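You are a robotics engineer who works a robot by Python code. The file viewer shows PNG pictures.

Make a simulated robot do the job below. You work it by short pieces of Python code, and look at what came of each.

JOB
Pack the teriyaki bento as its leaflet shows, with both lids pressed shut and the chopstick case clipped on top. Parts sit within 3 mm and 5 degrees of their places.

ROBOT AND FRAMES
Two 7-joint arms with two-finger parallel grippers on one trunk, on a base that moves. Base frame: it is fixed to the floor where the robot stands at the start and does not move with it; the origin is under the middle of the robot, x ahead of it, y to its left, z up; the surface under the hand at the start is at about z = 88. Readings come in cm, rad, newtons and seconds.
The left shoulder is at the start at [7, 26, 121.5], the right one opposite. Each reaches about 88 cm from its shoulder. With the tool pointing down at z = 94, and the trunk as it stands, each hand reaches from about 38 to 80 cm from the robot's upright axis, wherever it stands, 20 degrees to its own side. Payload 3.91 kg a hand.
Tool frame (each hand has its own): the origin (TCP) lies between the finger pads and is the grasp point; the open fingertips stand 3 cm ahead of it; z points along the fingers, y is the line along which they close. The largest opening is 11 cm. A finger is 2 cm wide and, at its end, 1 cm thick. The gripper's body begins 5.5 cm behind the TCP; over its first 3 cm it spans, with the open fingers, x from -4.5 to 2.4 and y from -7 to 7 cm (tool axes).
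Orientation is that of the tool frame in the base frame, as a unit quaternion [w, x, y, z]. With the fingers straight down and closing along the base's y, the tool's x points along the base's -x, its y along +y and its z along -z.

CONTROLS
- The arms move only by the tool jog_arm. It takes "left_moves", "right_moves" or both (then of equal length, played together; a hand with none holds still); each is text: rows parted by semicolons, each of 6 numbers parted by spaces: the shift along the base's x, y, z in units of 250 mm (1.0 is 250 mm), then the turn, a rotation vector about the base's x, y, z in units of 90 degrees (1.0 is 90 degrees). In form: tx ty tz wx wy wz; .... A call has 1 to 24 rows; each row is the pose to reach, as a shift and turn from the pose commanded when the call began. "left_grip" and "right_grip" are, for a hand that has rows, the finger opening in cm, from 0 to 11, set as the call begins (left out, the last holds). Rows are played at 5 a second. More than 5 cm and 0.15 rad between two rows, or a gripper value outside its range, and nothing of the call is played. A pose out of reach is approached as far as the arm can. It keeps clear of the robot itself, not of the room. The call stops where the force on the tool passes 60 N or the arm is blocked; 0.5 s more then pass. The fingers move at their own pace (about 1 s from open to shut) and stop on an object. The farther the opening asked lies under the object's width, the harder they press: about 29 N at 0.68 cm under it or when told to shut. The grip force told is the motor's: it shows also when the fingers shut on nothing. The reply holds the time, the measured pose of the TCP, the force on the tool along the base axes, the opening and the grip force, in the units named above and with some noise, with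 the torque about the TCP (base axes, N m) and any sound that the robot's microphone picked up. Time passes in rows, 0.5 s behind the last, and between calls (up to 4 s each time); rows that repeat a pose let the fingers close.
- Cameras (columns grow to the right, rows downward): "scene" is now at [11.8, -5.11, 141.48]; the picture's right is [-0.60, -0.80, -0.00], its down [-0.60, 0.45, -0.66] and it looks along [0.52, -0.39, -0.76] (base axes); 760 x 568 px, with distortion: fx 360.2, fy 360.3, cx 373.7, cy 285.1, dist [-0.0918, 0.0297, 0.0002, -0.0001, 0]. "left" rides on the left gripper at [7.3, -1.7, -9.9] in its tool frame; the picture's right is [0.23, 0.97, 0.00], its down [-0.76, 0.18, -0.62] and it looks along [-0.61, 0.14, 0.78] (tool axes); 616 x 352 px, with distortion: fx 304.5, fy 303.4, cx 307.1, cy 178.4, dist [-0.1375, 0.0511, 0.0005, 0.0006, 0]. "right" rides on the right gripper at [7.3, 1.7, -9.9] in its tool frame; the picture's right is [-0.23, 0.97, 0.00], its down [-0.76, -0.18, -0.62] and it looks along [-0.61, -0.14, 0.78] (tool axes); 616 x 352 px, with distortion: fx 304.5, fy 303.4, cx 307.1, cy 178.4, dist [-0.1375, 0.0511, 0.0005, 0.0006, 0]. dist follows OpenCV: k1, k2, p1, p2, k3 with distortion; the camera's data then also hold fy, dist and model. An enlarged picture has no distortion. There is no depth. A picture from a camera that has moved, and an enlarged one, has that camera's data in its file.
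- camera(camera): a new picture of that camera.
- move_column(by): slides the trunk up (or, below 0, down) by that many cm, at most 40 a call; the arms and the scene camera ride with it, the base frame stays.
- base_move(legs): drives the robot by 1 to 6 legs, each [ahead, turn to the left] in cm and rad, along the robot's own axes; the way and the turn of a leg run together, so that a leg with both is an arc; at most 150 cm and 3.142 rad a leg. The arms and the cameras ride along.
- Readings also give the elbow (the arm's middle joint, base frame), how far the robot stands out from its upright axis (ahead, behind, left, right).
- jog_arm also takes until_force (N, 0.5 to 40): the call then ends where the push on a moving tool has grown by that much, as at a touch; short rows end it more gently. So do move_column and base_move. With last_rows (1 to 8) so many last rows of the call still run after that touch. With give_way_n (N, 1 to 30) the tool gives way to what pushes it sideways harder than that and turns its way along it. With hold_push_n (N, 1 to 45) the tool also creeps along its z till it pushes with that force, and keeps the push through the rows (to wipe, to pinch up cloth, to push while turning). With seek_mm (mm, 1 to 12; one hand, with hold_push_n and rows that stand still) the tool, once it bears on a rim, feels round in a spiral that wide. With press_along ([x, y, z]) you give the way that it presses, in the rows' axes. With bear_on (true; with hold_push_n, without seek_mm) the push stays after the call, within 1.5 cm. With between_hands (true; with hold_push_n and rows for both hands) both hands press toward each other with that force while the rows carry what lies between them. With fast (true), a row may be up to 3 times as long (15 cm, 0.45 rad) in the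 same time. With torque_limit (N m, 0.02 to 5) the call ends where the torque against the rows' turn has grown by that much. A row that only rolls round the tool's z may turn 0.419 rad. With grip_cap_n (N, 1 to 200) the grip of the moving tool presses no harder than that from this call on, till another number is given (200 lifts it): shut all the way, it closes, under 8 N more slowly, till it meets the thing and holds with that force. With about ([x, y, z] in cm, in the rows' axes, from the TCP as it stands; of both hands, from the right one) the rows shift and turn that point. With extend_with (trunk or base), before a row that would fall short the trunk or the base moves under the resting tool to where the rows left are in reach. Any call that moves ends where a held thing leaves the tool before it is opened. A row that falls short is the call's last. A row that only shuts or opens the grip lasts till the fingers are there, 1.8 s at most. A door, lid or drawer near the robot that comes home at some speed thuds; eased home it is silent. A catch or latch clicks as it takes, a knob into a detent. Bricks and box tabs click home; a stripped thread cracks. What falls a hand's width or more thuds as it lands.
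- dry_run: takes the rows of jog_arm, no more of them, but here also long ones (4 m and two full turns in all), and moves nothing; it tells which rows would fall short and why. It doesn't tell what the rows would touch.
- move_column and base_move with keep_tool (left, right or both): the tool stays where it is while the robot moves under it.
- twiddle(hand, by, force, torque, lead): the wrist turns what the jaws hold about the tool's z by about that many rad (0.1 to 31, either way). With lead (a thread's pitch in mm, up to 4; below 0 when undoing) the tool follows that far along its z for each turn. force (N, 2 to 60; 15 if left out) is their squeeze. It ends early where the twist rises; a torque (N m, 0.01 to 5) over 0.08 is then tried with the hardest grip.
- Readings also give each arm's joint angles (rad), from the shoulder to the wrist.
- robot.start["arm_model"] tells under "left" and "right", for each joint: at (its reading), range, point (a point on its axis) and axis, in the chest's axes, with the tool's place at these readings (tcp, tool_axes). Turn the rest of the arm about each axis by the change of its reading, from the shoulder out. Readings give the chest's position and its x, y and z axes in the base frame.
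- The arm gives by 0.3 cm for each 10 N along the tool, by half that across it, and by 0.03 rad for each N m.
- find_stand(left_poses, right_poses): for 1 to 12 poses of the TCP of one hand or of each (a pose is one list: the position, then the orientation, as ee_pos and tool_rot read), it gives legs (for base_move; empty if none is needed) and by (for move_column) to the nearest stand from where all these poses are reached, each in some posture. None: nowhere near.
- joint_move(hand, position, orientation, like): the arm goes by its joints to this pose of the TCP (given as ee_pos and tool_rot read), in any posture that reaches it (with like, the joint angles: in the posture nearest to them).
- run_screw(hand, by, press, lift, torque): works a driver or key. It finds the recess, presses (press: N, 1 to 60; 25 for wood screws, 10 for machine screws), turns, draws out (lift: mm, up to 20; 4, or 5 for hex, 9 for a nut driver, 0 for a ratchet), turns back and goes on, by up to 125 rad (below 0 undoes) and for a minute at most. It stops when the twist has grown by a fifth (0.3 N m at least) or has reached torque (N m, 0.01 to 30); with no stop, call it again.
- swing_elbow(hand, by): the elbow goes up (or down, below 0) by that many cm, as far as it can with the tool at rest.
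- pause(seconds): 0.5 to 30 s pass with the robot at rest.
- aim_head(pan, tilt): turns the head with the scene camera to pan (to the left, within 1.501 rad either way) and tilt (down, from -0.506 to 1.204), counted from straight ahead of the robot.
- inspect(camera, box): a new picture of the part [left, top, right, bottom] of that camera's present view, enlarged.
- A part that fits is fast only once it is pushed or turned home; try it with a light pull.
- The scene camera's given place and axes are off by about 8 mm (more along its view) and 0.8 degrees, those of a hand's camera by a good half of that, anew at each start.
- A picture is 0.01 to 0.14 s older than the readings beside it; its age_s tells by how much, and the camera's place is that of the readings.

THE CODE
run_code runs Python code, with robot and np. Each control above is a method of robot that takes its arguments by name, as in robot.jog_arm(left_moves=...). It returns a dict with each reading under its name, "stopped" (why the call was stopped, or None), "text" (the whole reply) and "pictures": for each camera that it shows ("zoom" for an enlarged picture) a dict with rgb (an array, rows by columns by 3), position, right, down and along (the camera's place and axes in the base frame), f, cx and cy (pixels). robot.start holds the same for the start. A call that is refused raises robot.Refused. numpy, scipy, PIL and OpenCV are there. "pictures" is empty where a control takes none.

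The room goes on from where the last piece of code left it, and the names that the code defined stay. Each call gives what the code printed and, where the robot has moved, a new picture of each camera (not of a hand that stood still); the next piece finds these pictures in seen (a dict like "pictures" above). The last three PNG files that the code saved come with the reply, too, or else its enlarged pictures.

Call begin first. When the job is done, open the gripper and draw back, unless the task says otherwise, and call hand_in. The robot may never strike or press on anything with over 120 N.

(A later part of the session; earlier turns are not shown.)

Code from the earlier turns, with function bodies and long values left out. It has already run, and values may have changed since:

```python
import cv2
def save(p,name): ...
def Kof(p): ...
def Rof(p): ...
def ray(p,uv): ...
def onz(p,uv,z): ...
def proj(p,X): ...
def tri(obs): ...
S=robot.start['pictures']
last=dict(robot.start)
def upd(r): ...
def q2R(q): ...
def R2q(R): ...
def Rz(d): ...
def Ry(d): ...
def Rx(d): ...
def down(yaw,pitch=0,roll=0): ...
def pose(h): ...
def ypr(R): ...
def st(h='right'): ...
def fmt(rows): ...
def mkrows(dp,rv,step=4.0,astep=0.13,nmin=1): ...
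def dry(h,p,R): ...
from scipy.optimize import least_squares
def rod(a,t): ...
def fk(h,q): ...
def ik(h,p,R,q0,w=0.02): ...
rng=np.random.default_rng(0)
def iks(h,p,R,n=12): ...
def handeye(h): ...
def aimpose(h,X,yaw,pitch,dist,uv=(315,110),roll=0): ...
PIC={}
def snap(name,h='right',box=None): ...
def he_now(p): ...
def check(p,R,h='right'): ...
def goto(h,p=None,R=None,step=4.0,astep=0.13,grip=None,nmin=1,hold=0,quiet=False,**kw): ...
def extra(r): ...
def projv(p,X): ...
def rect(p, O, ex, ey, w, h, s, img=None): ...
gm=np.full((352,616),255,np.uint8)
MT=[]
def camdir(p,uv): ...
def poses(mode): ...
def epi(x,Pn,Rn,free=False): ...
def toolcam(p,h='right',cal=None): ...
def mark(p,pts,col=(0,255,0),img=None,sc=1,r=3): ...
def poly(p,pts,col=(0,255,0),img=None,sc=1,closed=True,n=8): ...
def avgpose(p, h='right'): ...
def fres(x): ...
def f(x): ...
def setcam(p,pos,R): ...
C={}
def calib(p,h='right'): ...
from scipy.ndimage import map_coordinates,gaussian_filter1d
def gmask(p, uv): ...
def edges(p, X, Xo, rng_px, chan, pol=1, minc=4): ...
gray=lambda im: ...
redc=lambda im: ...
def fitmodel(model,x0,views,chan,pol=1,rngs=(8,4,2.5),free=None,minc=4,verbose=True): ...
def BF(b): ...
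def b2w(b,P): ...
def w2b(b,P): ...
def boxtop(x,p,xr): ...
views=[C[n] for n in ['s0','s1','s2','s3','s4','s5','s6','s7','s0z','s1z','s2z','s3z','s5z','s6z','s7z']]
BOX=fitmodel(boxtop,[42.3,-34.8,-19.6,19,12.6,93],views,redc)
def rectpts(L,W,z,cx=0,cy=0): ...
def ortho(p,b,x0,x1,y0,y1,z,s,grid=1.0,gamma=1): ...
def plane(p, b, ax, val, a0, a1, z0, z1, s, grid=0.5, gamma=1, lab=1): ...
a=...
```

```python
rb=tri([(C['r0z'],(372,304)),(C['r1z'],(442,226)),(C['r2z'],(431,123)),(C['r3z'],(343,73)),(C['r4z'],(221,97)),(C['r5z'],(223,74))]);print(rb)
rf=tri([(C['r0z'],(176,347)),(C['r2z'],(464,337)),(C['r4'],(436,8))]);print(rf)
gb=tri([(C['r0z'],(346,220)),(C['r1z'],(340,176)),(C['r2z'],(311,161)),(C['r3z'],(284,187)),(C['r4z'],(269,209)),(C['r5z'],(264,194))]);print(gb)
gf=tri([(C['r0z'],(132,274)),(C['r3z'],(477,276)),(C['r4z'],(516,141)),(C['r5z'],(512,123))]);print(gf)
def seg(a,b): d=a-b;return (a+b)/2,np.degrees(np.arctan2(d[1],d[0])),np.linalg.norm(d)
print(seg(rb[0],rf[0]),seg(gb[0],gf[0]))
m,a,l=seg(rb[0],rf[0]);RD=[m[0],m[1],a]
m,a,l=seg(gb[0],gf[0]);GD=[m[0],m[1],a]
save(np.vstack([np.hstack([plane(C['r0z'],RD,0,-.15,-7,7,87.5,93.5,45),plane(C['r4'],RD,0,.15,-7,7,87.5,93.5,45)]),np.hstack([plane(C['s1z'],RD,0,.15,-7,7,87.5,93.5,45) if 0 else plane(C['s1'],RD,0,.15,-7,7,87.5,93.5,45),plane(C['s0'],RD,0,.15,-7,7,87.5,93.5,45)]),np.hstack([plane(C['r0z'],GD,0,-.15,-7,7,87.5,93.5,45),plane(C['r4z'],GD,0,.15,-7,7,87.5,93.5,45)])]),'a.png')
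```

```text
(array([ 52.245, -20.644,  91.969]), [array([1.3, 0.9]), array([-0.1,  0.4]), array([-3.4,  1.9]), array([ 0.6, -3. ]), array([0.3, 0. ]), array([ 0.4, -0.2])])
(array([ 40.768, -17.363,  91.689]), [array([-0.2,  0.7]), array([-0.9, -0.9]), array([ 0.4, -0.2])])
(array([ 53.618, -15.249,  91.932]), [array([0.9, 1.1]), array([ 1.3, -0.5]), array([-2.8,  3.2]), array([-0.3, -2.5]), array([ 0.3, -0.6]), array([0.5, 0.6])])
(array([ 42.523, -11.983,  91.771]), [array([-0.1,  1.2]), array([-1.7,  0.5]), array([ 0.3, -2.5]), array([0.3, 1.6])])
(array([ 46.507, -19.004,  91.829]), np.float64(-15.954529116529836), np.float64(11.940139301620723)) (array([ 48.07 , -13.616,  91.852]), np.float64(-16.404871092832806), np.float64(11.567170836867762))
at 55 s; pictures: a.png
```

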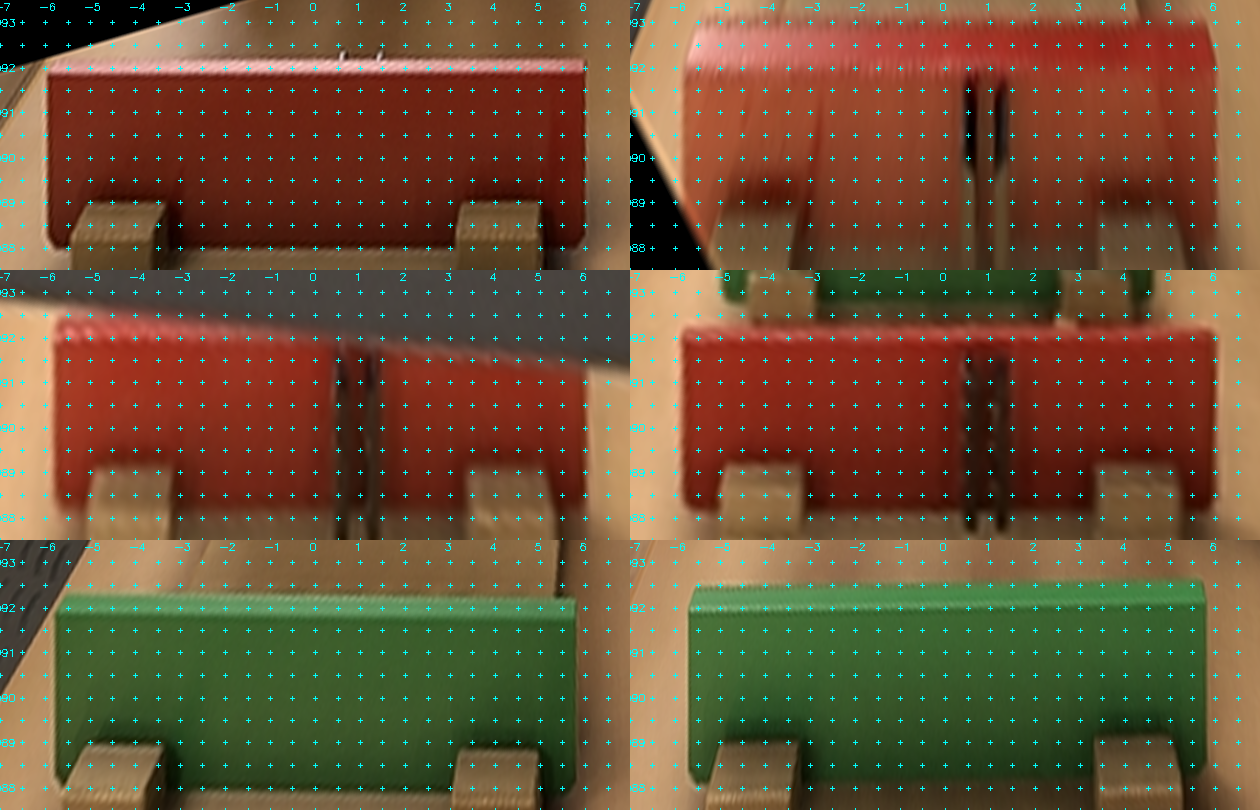

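```python
# leaflet plane from matched features
Xs=[]
for a,b,ua,ub in MT:
    X,e=tri([(C[a],ua),(C[b],ub)])
    if np.abs(e).max()<0.4 and np.linalg.norm(C[a]['position']-C[b]['position'])>6: Xs.append(X)
Xs=np.array(Xs);print(len(Xs))
u=Xs[:,0]*.962-Xs[:,1]*.274
L=Xs[(u>76)&(Xs[:,1]<-27)&(Xs[:,1]>-70)&(Xs[:,2]>89)];print(len(L));print(L[:20])
print(np.histogram(Xs[:,2],bins=np.arange(87,93.5,.1)))
goto('right',[48,-45,110],down(160),quiet=True)
goto('right',[50,-42,112],down(60),quiet=True)
print(last['right_joint angles'])
```

```text
1383
123
[[ 70.991 -36.882  92.103]
 [ 69.967 -37.005  90.77 ]
 [ 71.375 -38.1    92.993]
 [ 70.884 -37.955  92.331]
 [ 70.776 -38.127  92.283]
 [ 69.278 -40.897  91.343]
 [ 69.369 -41.006  91.558]
 [ 69.544 -43.206  92.673]
 [ 69.544 -43.206  92.673]
 [ 69.524 -43.567  92.878]
 [ 69.514 -43.908  92.913]
 [ 69.461 -44.564  92.959]
 [ 68.958 -44.842  92.523]
 [ 68.958 -44.842  92.523]
 [ 68.921 -45.224  92.548]
 [ 72.396 -45.421  90.823]
 [ 68.128 -46.39   91.812]
 [ 65.819 -46.469  89.326]
 [ 65.819 -46.469  89.326]
 [ 68.124 -46.766  91.999]]
(array([  3,   0,   1,   1,   2,   8,   5,  14,  17,  19,  15,  16,  17,  12,  13,   6,   9,  10,  12,  20,  29,  11,  13,  17,  10,   8,   5,   7,  10,  10,
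         9,  14,  10,   8,  11,  23,  15,  31,  83, 407,  40,  19,  66, 232,  20,  10,   7,   5,   7,   2,   0,   3,   2,   2,   1,   4,   3,   1,   2,   4,
         1,   0,   0,   0]), array([87. , 87.1, 87.2, 87.3, 87.4, 87.5, 87.6, 87.7, 87.8, 87.9, 88. , 88.1, 88.2, 88.3, 88.4, 88.5, 88.6, 88.7, 88.8, 88.9, 89. , 89.1, 89.2, 89.3, 89.4,
       89.5, 89.6, 89.7, 89.8, 89.9, 90. , 90.1, 90.2, 90.3, 90.4, 90.5, 90.6, 90.7, 90.8, 90.9, 91. , 91.1, 91.2, 91.3, 91.4, 91.5, 91.6, 91.7, 91.8, 91.9,
       92. , 92.1, 92.2, 92.3, 92.4, 92.5, 92.6, 92.7, 92.8, 92.9, 93. , 93.1, 93.2, 93.3, 93.4]))
[2.251, 0.866, -2.244, 1.777, -1.36, 0.384, 1.33]
at 61 s; pictures: scene, right
```

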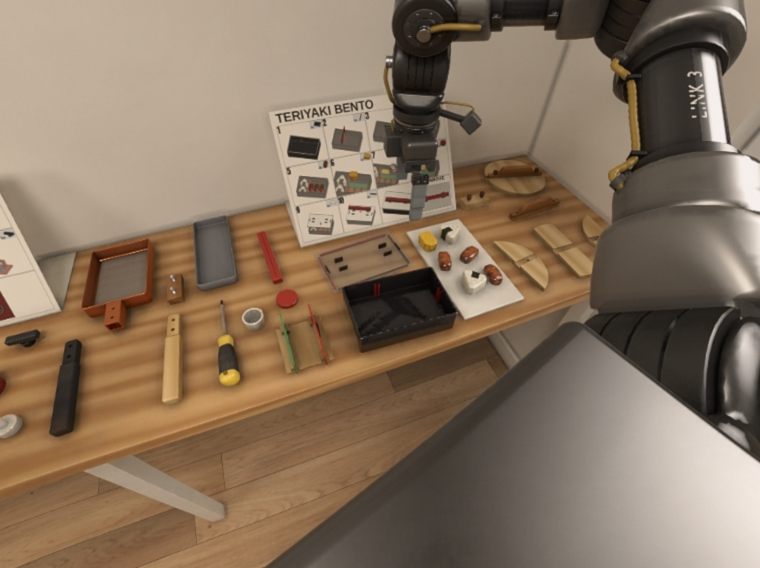

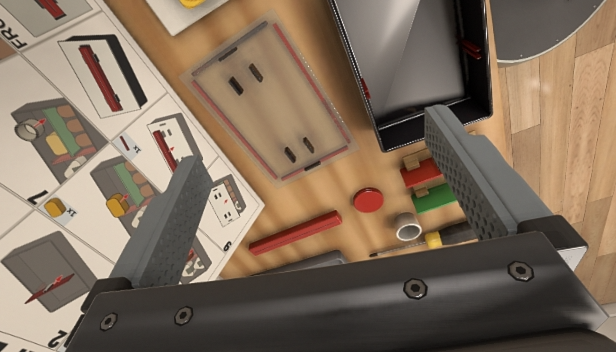

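```python
# robust plane fit
best=None
for it in range(2000):
    s_=L[rng.choice(len(L),3,replace=False)];n=np.cross(s_[1]-s_[0],s_[2]-s_[0])
    if np.linalg.norm(n)<1: continue
    n/=np.linalg.norm(n);inl=np.abs((L-s_[0])@n)<0.08
    if best is None or inl.sum()>best.sum(): best=inl
c0=L[best].mean(0);n=np.linalg.svd(L[best]-c0)[2][2];n*=np.sign(n[2]);print(best.sum(),c0,n)
lex=np.cross([0,0,1],n);lex/=np.linalg.norm(lex);ley=np.cross(n,lex);print(lex,ley)
def onplane(p,uv,c,n):
    v=ray(p,uv);o=np.array(p['position']);return (o+v*(((c-o)@n)/(v@n))[:,None]).squeeze()
cor=onplane(S['scene'],[(297,231),(459,194),(448,66),(264,87)],c0,n);print(cor,(cor-cor[0])@np.array([lex,ley]).T)
LO=cor[0];LN=n
for a,b in[(12,14),(30,14),(30,22)]:
    X=LO+a*lex+b*ley
    p,R=aimpose('right',X,12,-22,32);print(X,p,check(p,R),(p+R[:,2]*3-LO)@LN)
```

```text
60 [ 67.334 -49.05   91.807] [-0.836  0.242  0.493]
[-0.278 -0.961  0.   ] [ 0.474 -0.137  0.87 ]
[[ 71.546 -28.338  88.788]
 [ 59.961 -68.036  88.619]
 [ 73.707 -72.702 114.213]
 [ 85.573 -32.864 114.791]] [[ 0.     0.   ]
 [41.354 -0.194]
 [42.016 29.222]
 [ 0.45  29.886]]
[ 74.841 -41.783 100.969] [ 61.88  -43.87  116.092] (np.float64(0.0011559794537057265), np.float64(0.26169804477582326)) 15.548886159878458
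[ 69.838 -59.074 100.969] [ 56.878 -61.161 116.092] (np.float64(0.0018306459998055963), np.float64(0.1672813609502779)) 15.54888615987845
[ 73.626 -60.17  107.93 ] [ 60.666 -62.257 123.053] (np.float64(0.003682404857126769), np.float64(0.15538644851732153)) 15.548886159878453
at 61 s; pictures: none, as the robot has not moved
```

```python
def zoom_at(name,X,half,h='right',base=None):
    # enlarged picture around world point X
    if base is None: base=snap('_b',h)
    q=calib(base,h) if h!='scene' else scal(base)
    u=projv(q,np.array([X],float))[0];H,W=base['rgb'].shape[:2];hh=half*H/W
    u=np.clip(u,[half,hh],[W-half,H-hh])
    p=snap(name,h,box=[u[0]-half,u[1]-hh,u[0]+half,u[1]+hh])
    C[name]=calib(p,h) if h!='scene' else scal(p);return C[name]
PAN={1:(6,21.3),2:(16,21.3),3:(26,21.3),4:(36,21.3),5:(6,13.2),6:(16,13.2),7:(26,13.2),8:(36,13.2),9:(6,5),10:(16,5),11:(26,5),12:(36,5)}
for grp,(a,b) in (([1,2,5,6],(11,16)),([3,4,7,8],(31,16)),([9,10],(11,7))):
    p,R=aimpose('right',LO+a*lex+b*ley,12,-22,32,uv=(315,120))
    goto('right',p,R,hold=2)
    base=snap('_b')
    for k in grp: zoom_at('L%d'%k,LO+PAN[k][0]*lex+PAN[k][1]*ley,90,base=base)
def panel(k,s=60): 
    a,b=PAN[k];return rect(C['L%d'%k],LO+(a-5.5)*lex+(b+4.5)*ley,lex,-ley,11,9,s)
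save(np.vstack([np.hstack([panel(4),panel(5)]),np.hstack([panel(6),panel(7)])]),'a.png')
save(np.vstack([np.hstack([panel(8),panel(9)]),np.hstack([panel(2),panel(3)])]),'b.png')
```

```text
right t 63.2 p [ 62.38 -43.13 117.15] ypr [ 11.785 -22.048   0.162] F [0.5, 0.2, -0.8] T [0.02, -0.01, 0.03] w 10.98 gf 0.0 stop None
right t 64.9 p [ 57.02 -62.46 116.99] ypr [ 12.264 -21.981  -0.512] F [-0.1, -0.3, 1.0] T [0.02, -0.01, 0.01] w 10.98 gf 0.0 stop None
right t 67.0 p [ 58.06 -41.69 109.34] ypr [ 11.929 -22.034   0.017] F [0.5, 0.0, -0.8] T [-0.01, 0.01, 0.0] w 10.98 gf 0.1 stop None
at 67 s; pictures: scene, right, a.png, b.png
```

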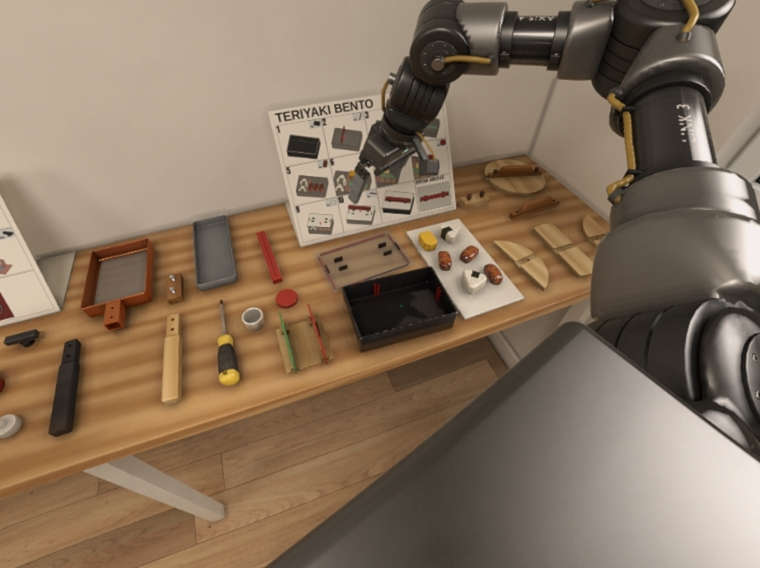

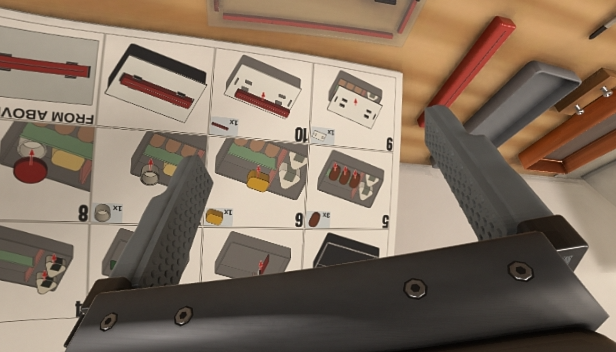

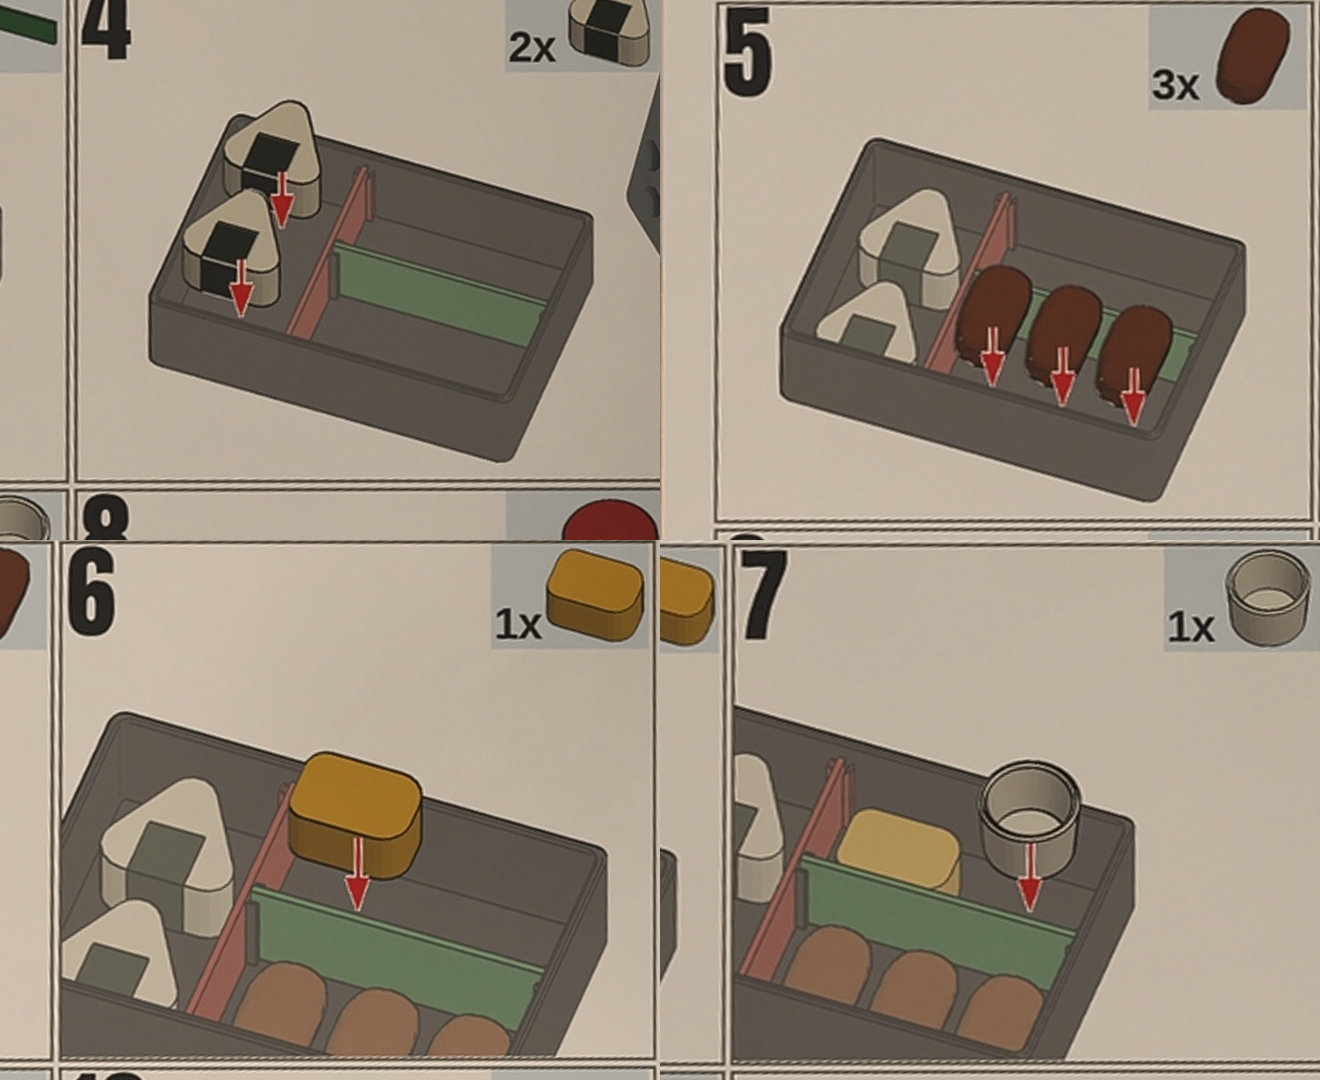

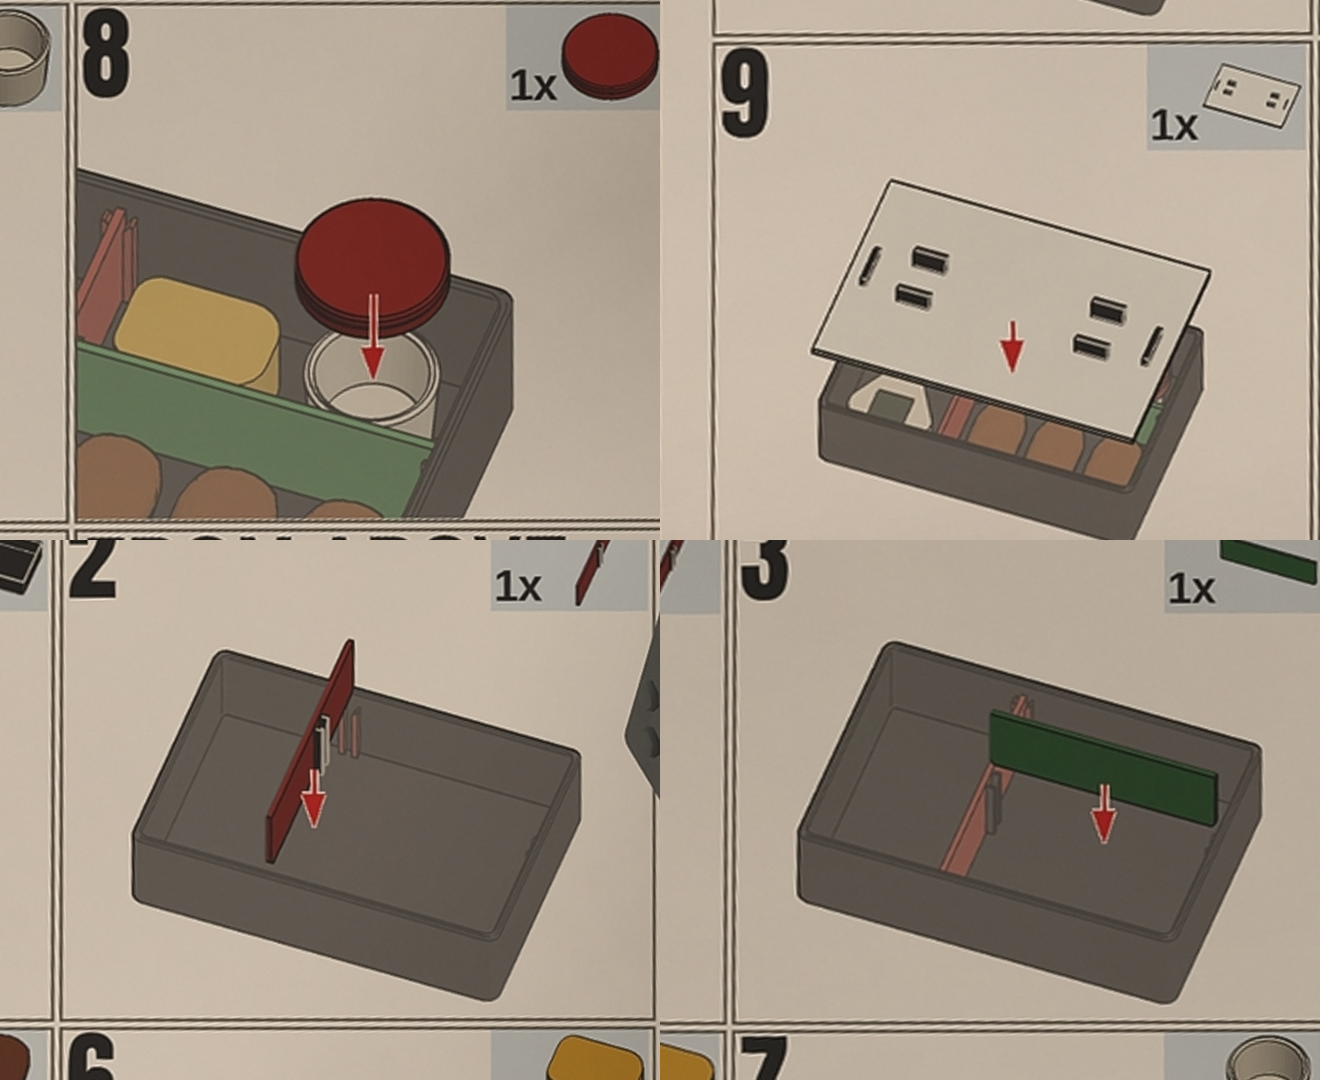

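```python
goto('right',[50,-42,110],down(60),quiet=True)
print(w2b(BOX,[48,-55,90]))
save(np.hstack([ortho(C[n],BOX,10,25,-7,22,90.93,36) for n in('f0z','f3z','f4z')]),'a.png')
```

```text
[17.135 11.988 90.   ]
at 69 s; pictures: scene, right, a.png
```

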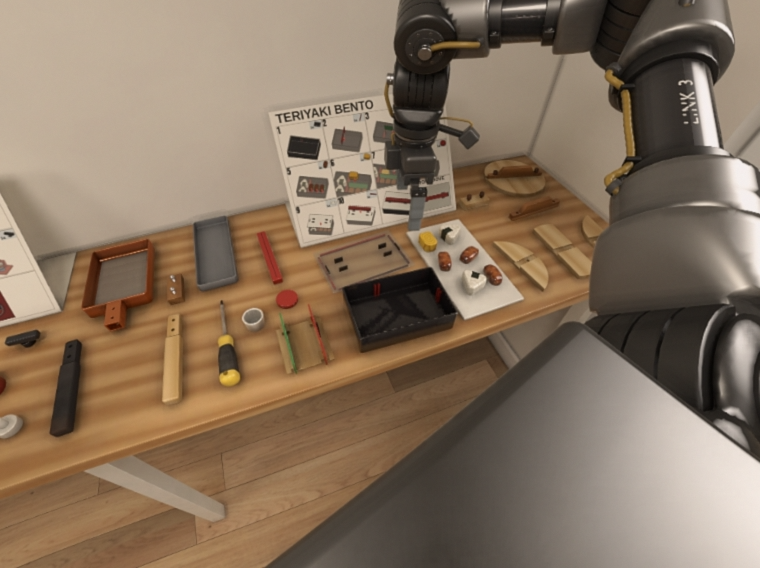

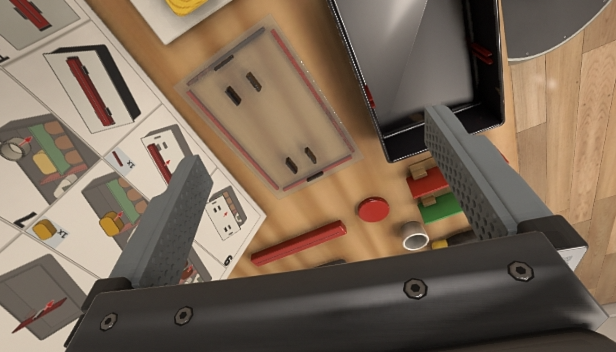

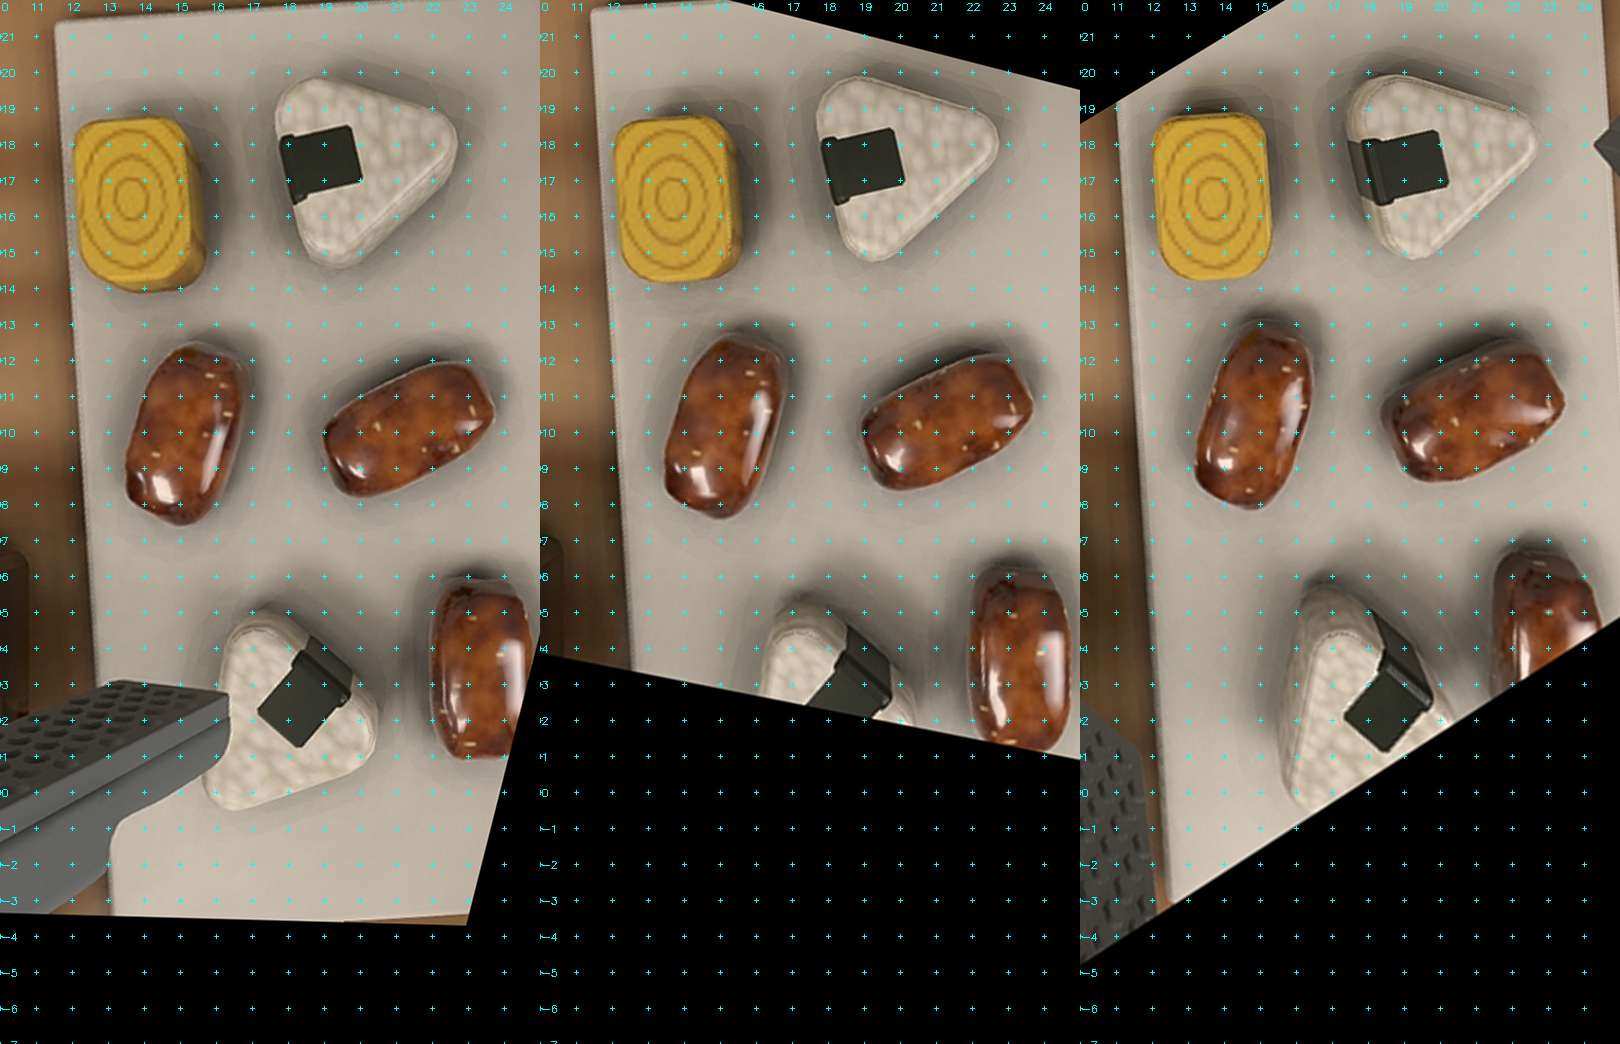

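```python
PI={k:panel(k,60) for k in range(1,11)}
D_=1e4
def ocam(k,x):
    a,e=np.radians(x[0]),np.radians(x[1]);s=x[2]
    r=np.array([np.cos(a),np.sin(a),0]);d=np.array([np.sin(a)*np.sin(e),-np.cos(a)*np.sin(e),-np.cos(e)]);al=np.cross(r,d)
    return dict(rgb=PI[k],position=-al*D_,right=r,down=d,along=al,f=s*D_,cx=x[3],cy=x[4],cam='ortho')
def boxsil(L,W,H,off):
    X=[];Tt=[];Oo=[]
    def add(P0,P1,n):
        P0,P1,n=np.array(P0,float),np.array(P1,float),np.array(n,float)
        for t in np.linspace(.08,.92,30):
            P=P0+(P1-P0)*t;X.append(P);Tt.append(P+(P1-P0)*.01);Oo.append(P+.1*n)
    add([-L/2,W/2,H],[L/2,W/2,H],[0,1,0]);add([-L/2,-W/2,H],[-L/2,W/2,H],[-1,0,0])
    add([-L/2,-W/2,0],[L/2,-W/2,0],[0,-1,0]);add([L/2,-W/2,0],[L/2,W/2,0],[1,0,0])
    return np.array(X),np.array(Tt),np.array(Oo)
def corners(k):
    g=PI[k].mean(2);return g
# line fits of the silhouette, by hand-seeded end points
def fitline(im,p0,p1,rp=5):
    p0,p1=np.array(p0,float),np.array(p1,float);t=(p1-p0)/np.linalg.norm(p1-p0);n=np.array([-t[1],t[0]])
    g=im.astype(float).mean(2);s=np.arange(-rp,rp+.01,.2);pts=[]
    for a in np.linspace(0,1,40):
        c=p0+(p1-p0)*a;P=c+s[:,None]*n;pr=gaussian_filter1d(map_coordinates(g,[P[:,1],P[:,0]],order=1),3)
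        j=np.abs(np.gradient(pr)).argmax();pts.append(P[j])
    pts=np.array(pts);l=cv2.fitLine(pts.astype(np.float32),cv2.DIST_HUBER,0,.01,.01).ravel();return l
def inter(l1,l2):
    t=np.linalg.solve(np.array([l1[:2],-l2[:2]]).T,l2[2:]-l1[2:]);return l1[2:]+t[0]*l1[:2]
im=PI[5]
ls=[fitline(im,a,b) for a,b in[((240,143),(560,234)),((586,255),(586,298)),((578,325),(506,480)),((470,497),(140,404)),((120,385),(120,340)),((128,315),(205,152))]]
for l in ls: print(np.degrees(np.arctan2(l[1],l[0])))
print([inter(ls[i],ls[(i+1)%6]) for i in range(6)])
im=PI[3]
ls3=[fitline(im,a,b) for a,b in[((255,107),(580,198)),((601,220),(601,265)),((595,290),(522,445)),((490,459),(160,367)),((137,350),(137,302)),((145,278),(220,118))]]
for l in ls3: print(np.degrees(np.arctan2(l[1],l[0])))
print([inter(ls3[i],ls3[(i+1)%6]) for i in range(6)])
```

```text
15.93403
89.99875
-65.247795
15.947865
-89.319725
-65.03383
[array([585.739, 241.773], dtype=float32), array([585.741, 313.295], dtype=float32), array([496.889, 506.009], dtype=float32), array([118.61 , 397.912], dtype=float32), array([119.456, 326.629], dtype=float32), array([209.037, 134.225], dtype=float32)]
15.895277
-89.72846
-65.20575
15.890248
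-89.352486
-65.156944
[array([601.636, 204.578], dtype=float32), array([601.295, 276.6  ], dtype=float32), array([513.118, 467.483], dtype=float32), array([136.007, 360.129], dtype=float32), array([136.806, 289.444], dtype=float32), array([225.666,  97.513], dtype=float32)]
at 69 s; pictures: none, as the robot has not moved
```

```python
def rrect(L,W,r,n=8):
    P=[]
    for k,(sx,sy) in enumerate([(1,1),(-1,1),(-1,-1),(1,-1)]):
        for a in np.linspace(k*np.pi/2,(k+1)*np.pi/2,n): P.append([sx*(L/2-r)+r*np.cos(a),sy*(W/2-r)+r*np.sin(a)])
    return np.array(P)
def prism(P,z0,z1): return np.vstack([np.c_[P,np.full(len(P),z0)],np.c_[P,np.full(len(P),z1)]])
def supp(cam,X,l,cen):
    u=projv(cam,X);n=np.array([-l[1],l[0]]);n*=np.sign((l[2:]-cen)@n);return (u@n).max()-l[2:]@n
for k,LS in((5,ls),(3,ls3)):
    def f(y):
        cam=ocam(k,[20,51.7,*y[:3]]);X=prism(rrect(19.4,12.8,y[4]),0,y[3]);cen=projv(cam,np.array([[0,0,2.5]]))[0]
        return [supp(cam,X,l,cen)+1.2 for l in LS]
    s_=least_squares(f,[20,350,350,5,.5]);print(k,s_.x,s_.fun)
    if k==5: y5=s_.x
OC={5:ocam(5,[20,51.7,*y5[:3]])}
def drawbox(cam,sc=2,H=5.0):
    im=poly(cam,np.c_[rrect(19.4,12.8,.6),np.full(32,H)],sc=sc)
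    poly(cam,rectpts(.3,12,4.1,-2.48,0),(0,255,255),im,sc);poly(cam,rectpts(11.55,.3,4.1,3.53,0.82),(0,255,255),im,sc)
    poly(cam,rectpts(18.8,12.2,.3),(255,255,0),im,sc)
    return im
save(drawbox(OC[5],H=y5[3]),'a.png')
```

```text
5 [ 20.659 352.679 353.109   5.168   0.282] [-0.023  0.054 -0.053  0.023 -0.055  0.053]
3 [ 20.618 369.256 314.938   5.082   0.348] [-0.052  0.124 -0.121  0.052 -0.125  0.122]
at 69 s; pictures: a.png
```

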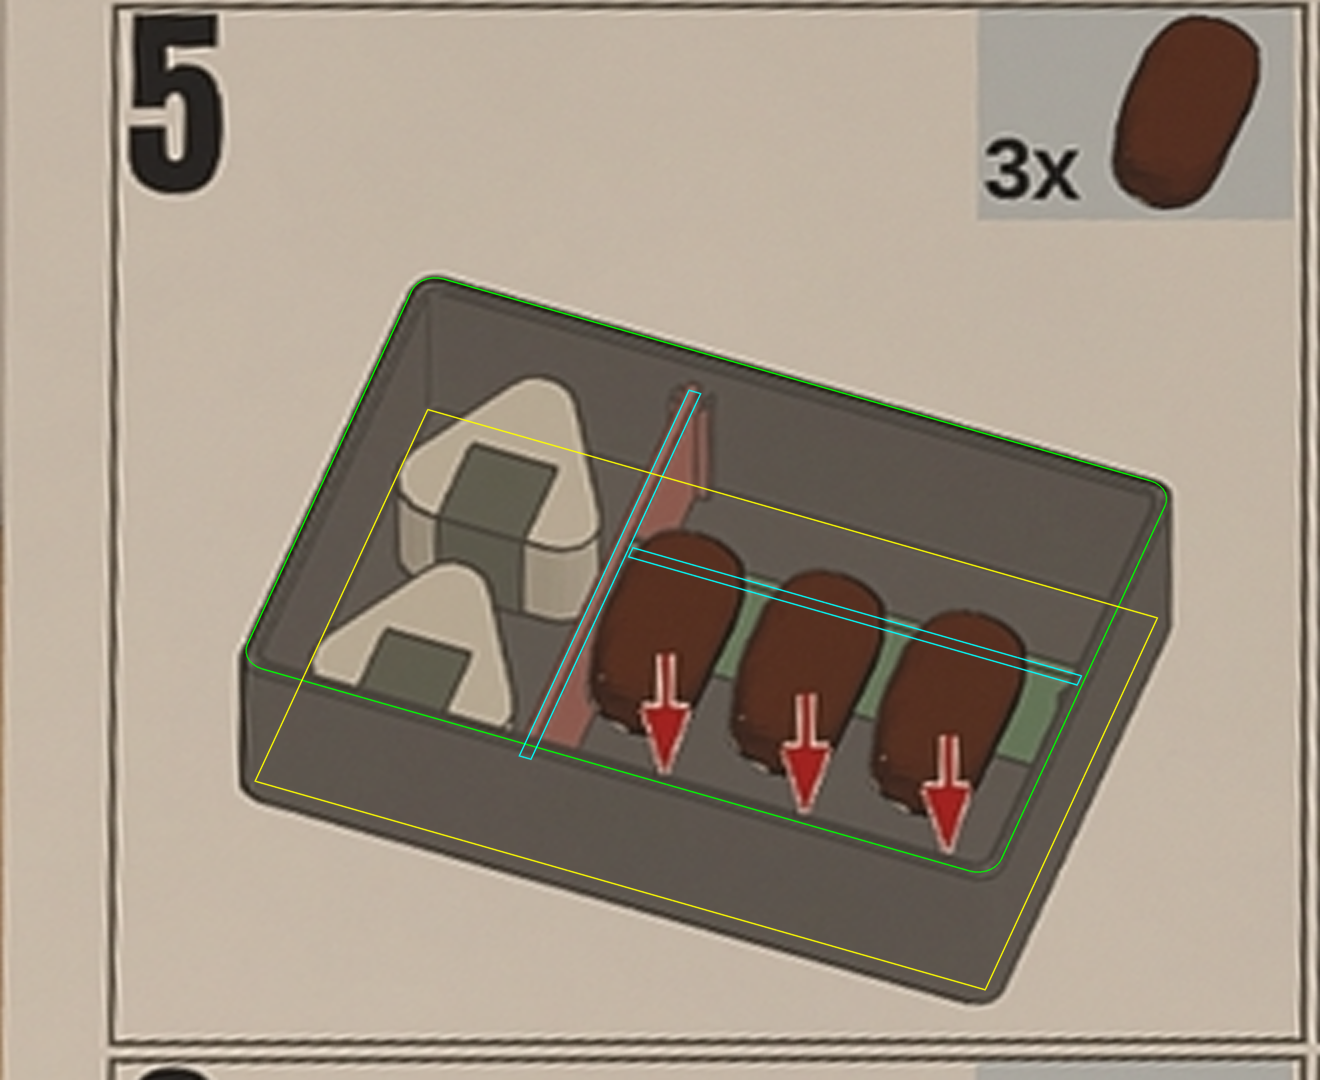

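```python
Hb=5.12;rb_=0.32
def fitpanel(k,segs,y0):
    LS=[fitline(PI[k],a,b) for a,b in segs]
    def f(y):
        cam=ocam(k,[20,51.7,*y[:3]]);X=prism(rrect(19.4,12.8,rb_),0,Hb);cen=projv(cam,np.array([[0,0,2.5]]))[0]
        return [supp(cam,X,l,cen)+1.2 for l in LS]
    s_=least_squares(f,y0);print(k,s_.x,s_.fun);OC[k]=ocam(k,[20,51.7,*s_.x])
fitpanel(4,[((255,118),(570,208)),((593,228),(593,272)),((586,298),(515,450)),((480,457),(170,369)),((149,352),(149,305)),((157,283),(222,132))],[20,370,290])
fitpanel(6,[((140,176),(285,217)),((440,261),(585,303)),((607,320),(607,395)),((600,420),(560,505)),((68,270),(105,187))],[25,320,400])
# register 7 and 8 to 6 and 4 by their edges
def emap(im):
    g=cv2.GaussianBlur(im.astype(np.float32),(0,0),1.5)
    e=np.sqrt((cv2.Sobel(g,-1,1,0)**2+cv2.Sobel(g,-1,0,1)**2).sum(2));return np.minimum(e,40)
def regis(k,ref,y0,maskpolys):
    e=emap(PI[k]);er=emap(PI[ref]);m=np.zeros(e.shape,np.uint8)
    for P in maskpolys: cv2.fillPoly(m,[np.array(P)],1)
    vv,uu=np.nonzero(m);c=OC[ref];sr=c['f']/D_
    def cost(y,sig):
        u=(uu-y[1])/y[0]*sr+c['cx'];v=(vv-y[2])/y[0]*sr+c['cy']
        a=map_coordinates(ers,[v,u],order=1,mode='nearest');return -np.corrcoef(a,es[vv,uu])[0,1]
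    from scipy.optimize import minimize
    y=np.array(y0,float)
    for sig in(5,2,.5):
        ers=cv2.GaussianBlur(er,(0,0),sig);es=cv2.GaussianBlur(e,(0,0),sig)
        r=minimize(cost,y,args=(sig,),method='Nelder-Mead',options=dict(initial_simplex=[y,y+[.3,0,0],y+[0,3,0],y+[0,0,3]],xatol=.01));y=r.x
    print(k,y,r.fun);OC[k]=ocam(k,[20,51.7,*y])
s6=OC[6]['f']/D_
regis(7,6,[s6,OC[6]['cx']-132,OC[6]['cy']-29],[[(80,150),(180,180),(180,260),(150,305),(420,385),(425,260),(490,270),(490,480),(80,480)]])
s7=OC[7]['f']/D_
k_=1.33
regis(8,7,[s7*k_,513+(OC[7]['cx']-474)*k_,295+(OC[7]['cy']-282)*k_],[[(85,160),(280,215),(280,385),(440,430),(460,265),(530,280),(530,512),(85,512)]])
Z=[0,0,0]
def oplan(k,z,s=32): return ortho(OC[k],[0,0,90],-10.5,10.5,-7,7,z,s)
BF([0,0,90])
save(np.vstack([np.hstack([drawbox(OC[6],1,Hb),drawbox(OC[7],1,Hb)]),np.hstack([drawbox(OC[8],1,Hb),drawbox(OC[4],1,Hb)])]),'a.png')
def circ(x,p,xr):
    a=np.linspace(0,2*np.pi,60,endpoint=False);n=np.c_[np.cos(a),np.sin(a),0*a];t=np.c_[-np.sin(a),np.cos(a),0*a]
    X=np.array(x[:3])+x[3]*n
    far=((np.array(p['position'])-(np.array(xr[:3])+xr[3]*n))*n).sum(1)<0
    return X[far],(X+.05*t)[far],(X+.05*n)[far]
print(tri([(C['r0z'],(365,86)),(C['r1z'],(264,69)),(C['r2z'],(193,142)),(C['r3z'],(203,234)),(C['r4z'],(264,282)),(C['r5z'],(258,295))]))
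print(tri([(C['r1z'],(438,64)),(C['r3z'],(187,57)),(C['r4z'],(152,174)),(C['r5z'],(158,180))]))
```

```text
4 [ 19.747 370.732 319.67 ] [ 0.039  0.171 -0.224  0.087  0.058 -0.114]
6 [ 27.081 302.492 452.897] [-0.102 -0.002  0.249 -0.225  0.017]
7 [ 25.414 188.524 414.908] -0.8600100202441641
8 [ 33.997 130.672 472.962] -0.8879946508813776
(array([ 57.209, -10.772,  90.3  ]), [array([0.1, 1.8]), array([-0.5, -1. ]), array([-0.7,  1.2]), array([-1.1, -0.7]), array([ 0.1, -0.7]), array([0.6, 0.2])])
(array([ 58.918, -18.854,  88.306]), [array([-0.3,  0.1]), array([-0.1,  0.1]), array([ 0.3, -0.2]), array([-0.5, -0.1])])
at 69 s; pictures: a.png
```

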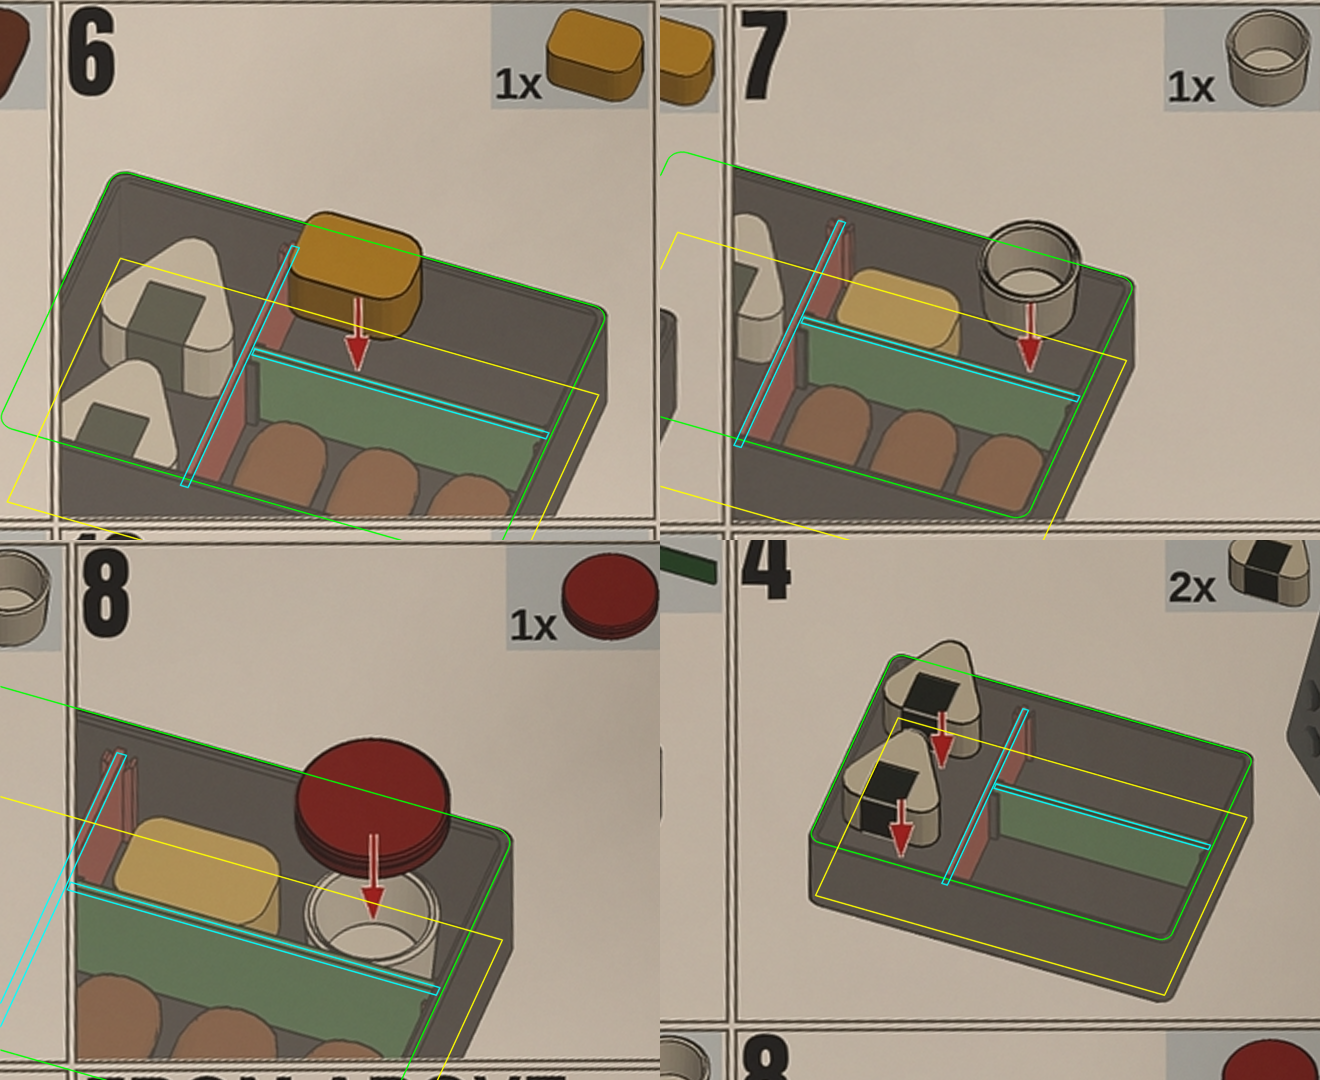

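```python
def oplan(k,z,x0=-10,x1=10,y0=-6.5,y1=6.5,s=40,grid=1): return ortho(OC[k],[0,0,90],x0,x1,y0,y1,z,s,grid)
save(np.vstack([np.hstack([oplan(5,2.8),oplan(6,2.8)]),np.hstack([oplan(7,3.3),oplan(8,2.9)])]),'a.png')
rv=[C[n] for n in ['r0z','r1z','r2z','r3z','r4z','r5z']]
CUP=fitmodel(circ,[57.2,-10.77,90.3,1.9],rv,lambda im:im[...,2],pol=-1,rngs=(3,2))
CAP=fitmodel(circ,[58.92,-18.85,88.3,2.2],rv,lambda im:im[...,1],pol=1,rngs=(3,2))
```

```text
[ 57.18  -10.82   90.516   1.995] n 212 med 0.103
[ 58.901 -18.846  88.563   2.262] n 181 med 0.227
at 69 s; pictures: a.png
```

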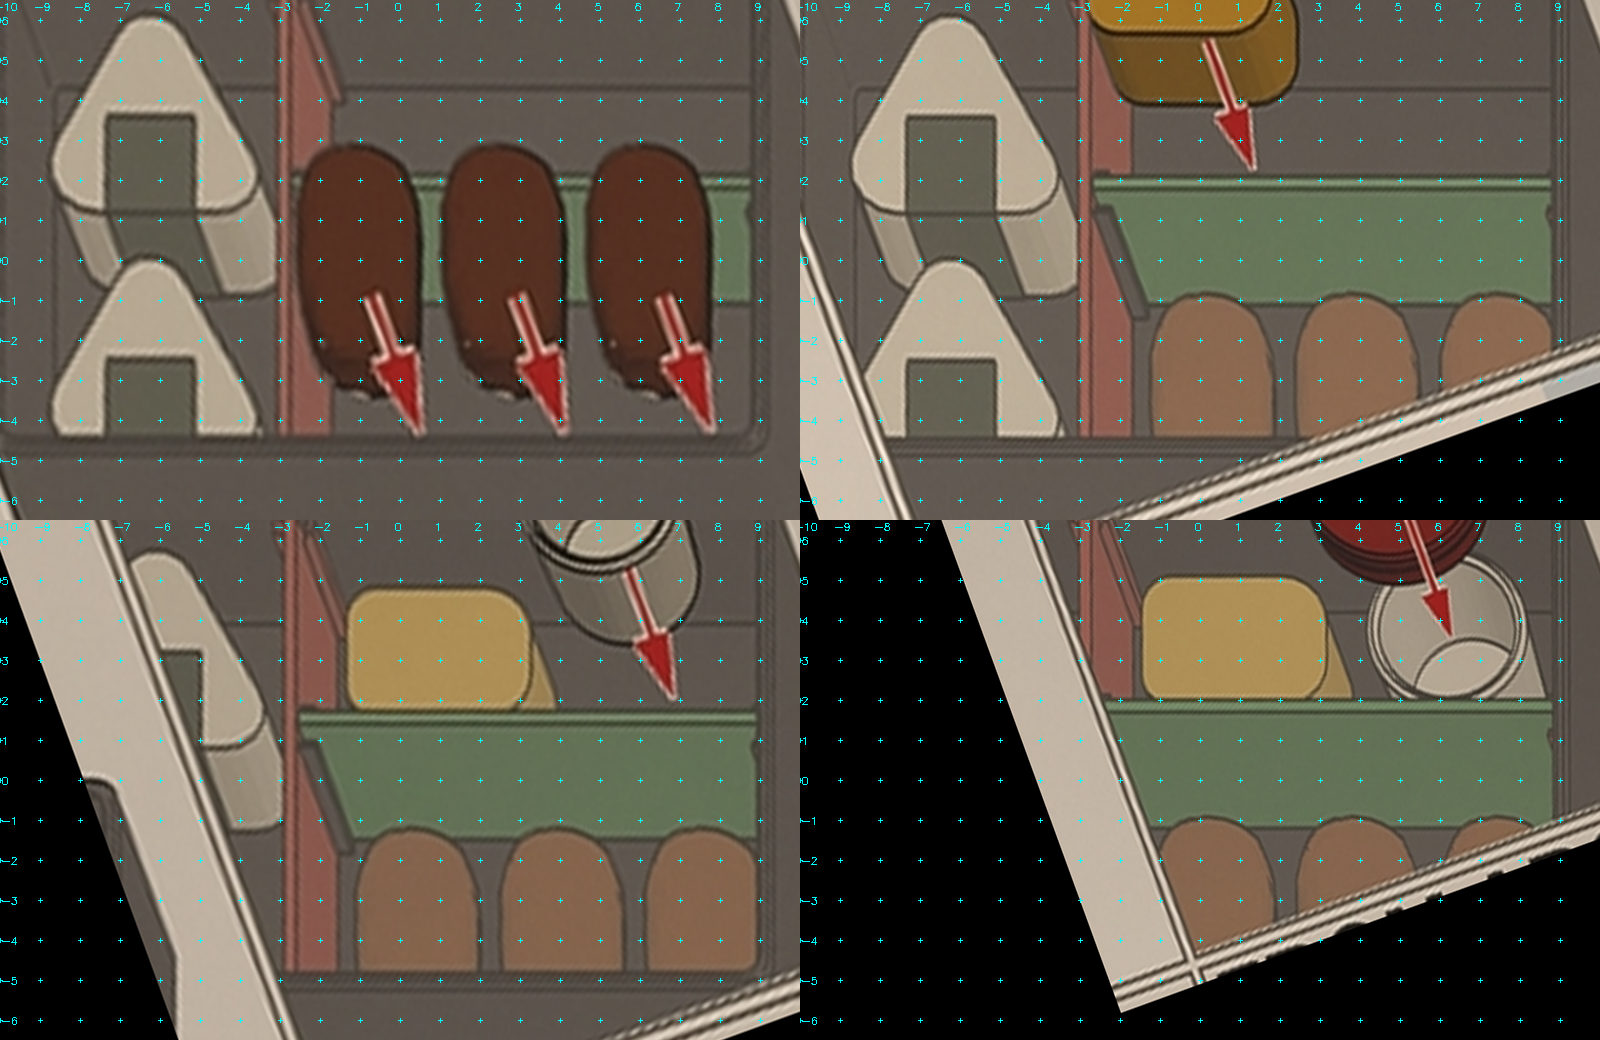

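```python
sc=snap('_s','scene');print(sc['position'])
p=np.array([44,-30,106.]);d=p-sc['position'];az=np.degrees(np.arctan2(d[1],d[0]));print(az)
R=down(180+az,-30);print(R[:,0],d/np.linalg.norm(d),check(p,R))
goto('right',p,R,grip=4.0,hold=3)
sc=snap('_s','scene');u=projv(sc,np.array([pose('right')[0]]))[0]
z=snap('fz','scene',box=[u[0]-66,u[1]-55,u[0]+66,u[1]+44])
save(z,'a.png')
pt,Rt=pose('right')
im=np.ascontiguousarray(rect(z,pt+Rt@[-1,-6,-7],Rt[:,1],Rt[:,2],12,12,70))
for gx in np.arange(-6,6,.5):
    for gz in np.arange(-7,5,.5): cv2.drawMarker(im,(int((gx+6)*70),int((gz+7)*70)),(0,255,255),cv2.MARKER_CROSS,4,1)
save(im,'b.png')
```

```text
[ 11.8   -5.05 146.59]
-37.770125521668525
[ 0.685 -0.53  -0.5  ] [ 0.56  -0.434 -0.706] (np.float64(0.0010859983811350575), np.float64(0.30448370873305564))
right t 72.1 p [ 44.09 -30.   105.93] ypr [142.499 -29.487  -0.021] F [0.9, -0.1, -0.2] T [-0.01, 0.0, -0.02] w 3.98 gf 0.1 stop None
at 72 s; pictures: scene, right, a.png, b.png
```

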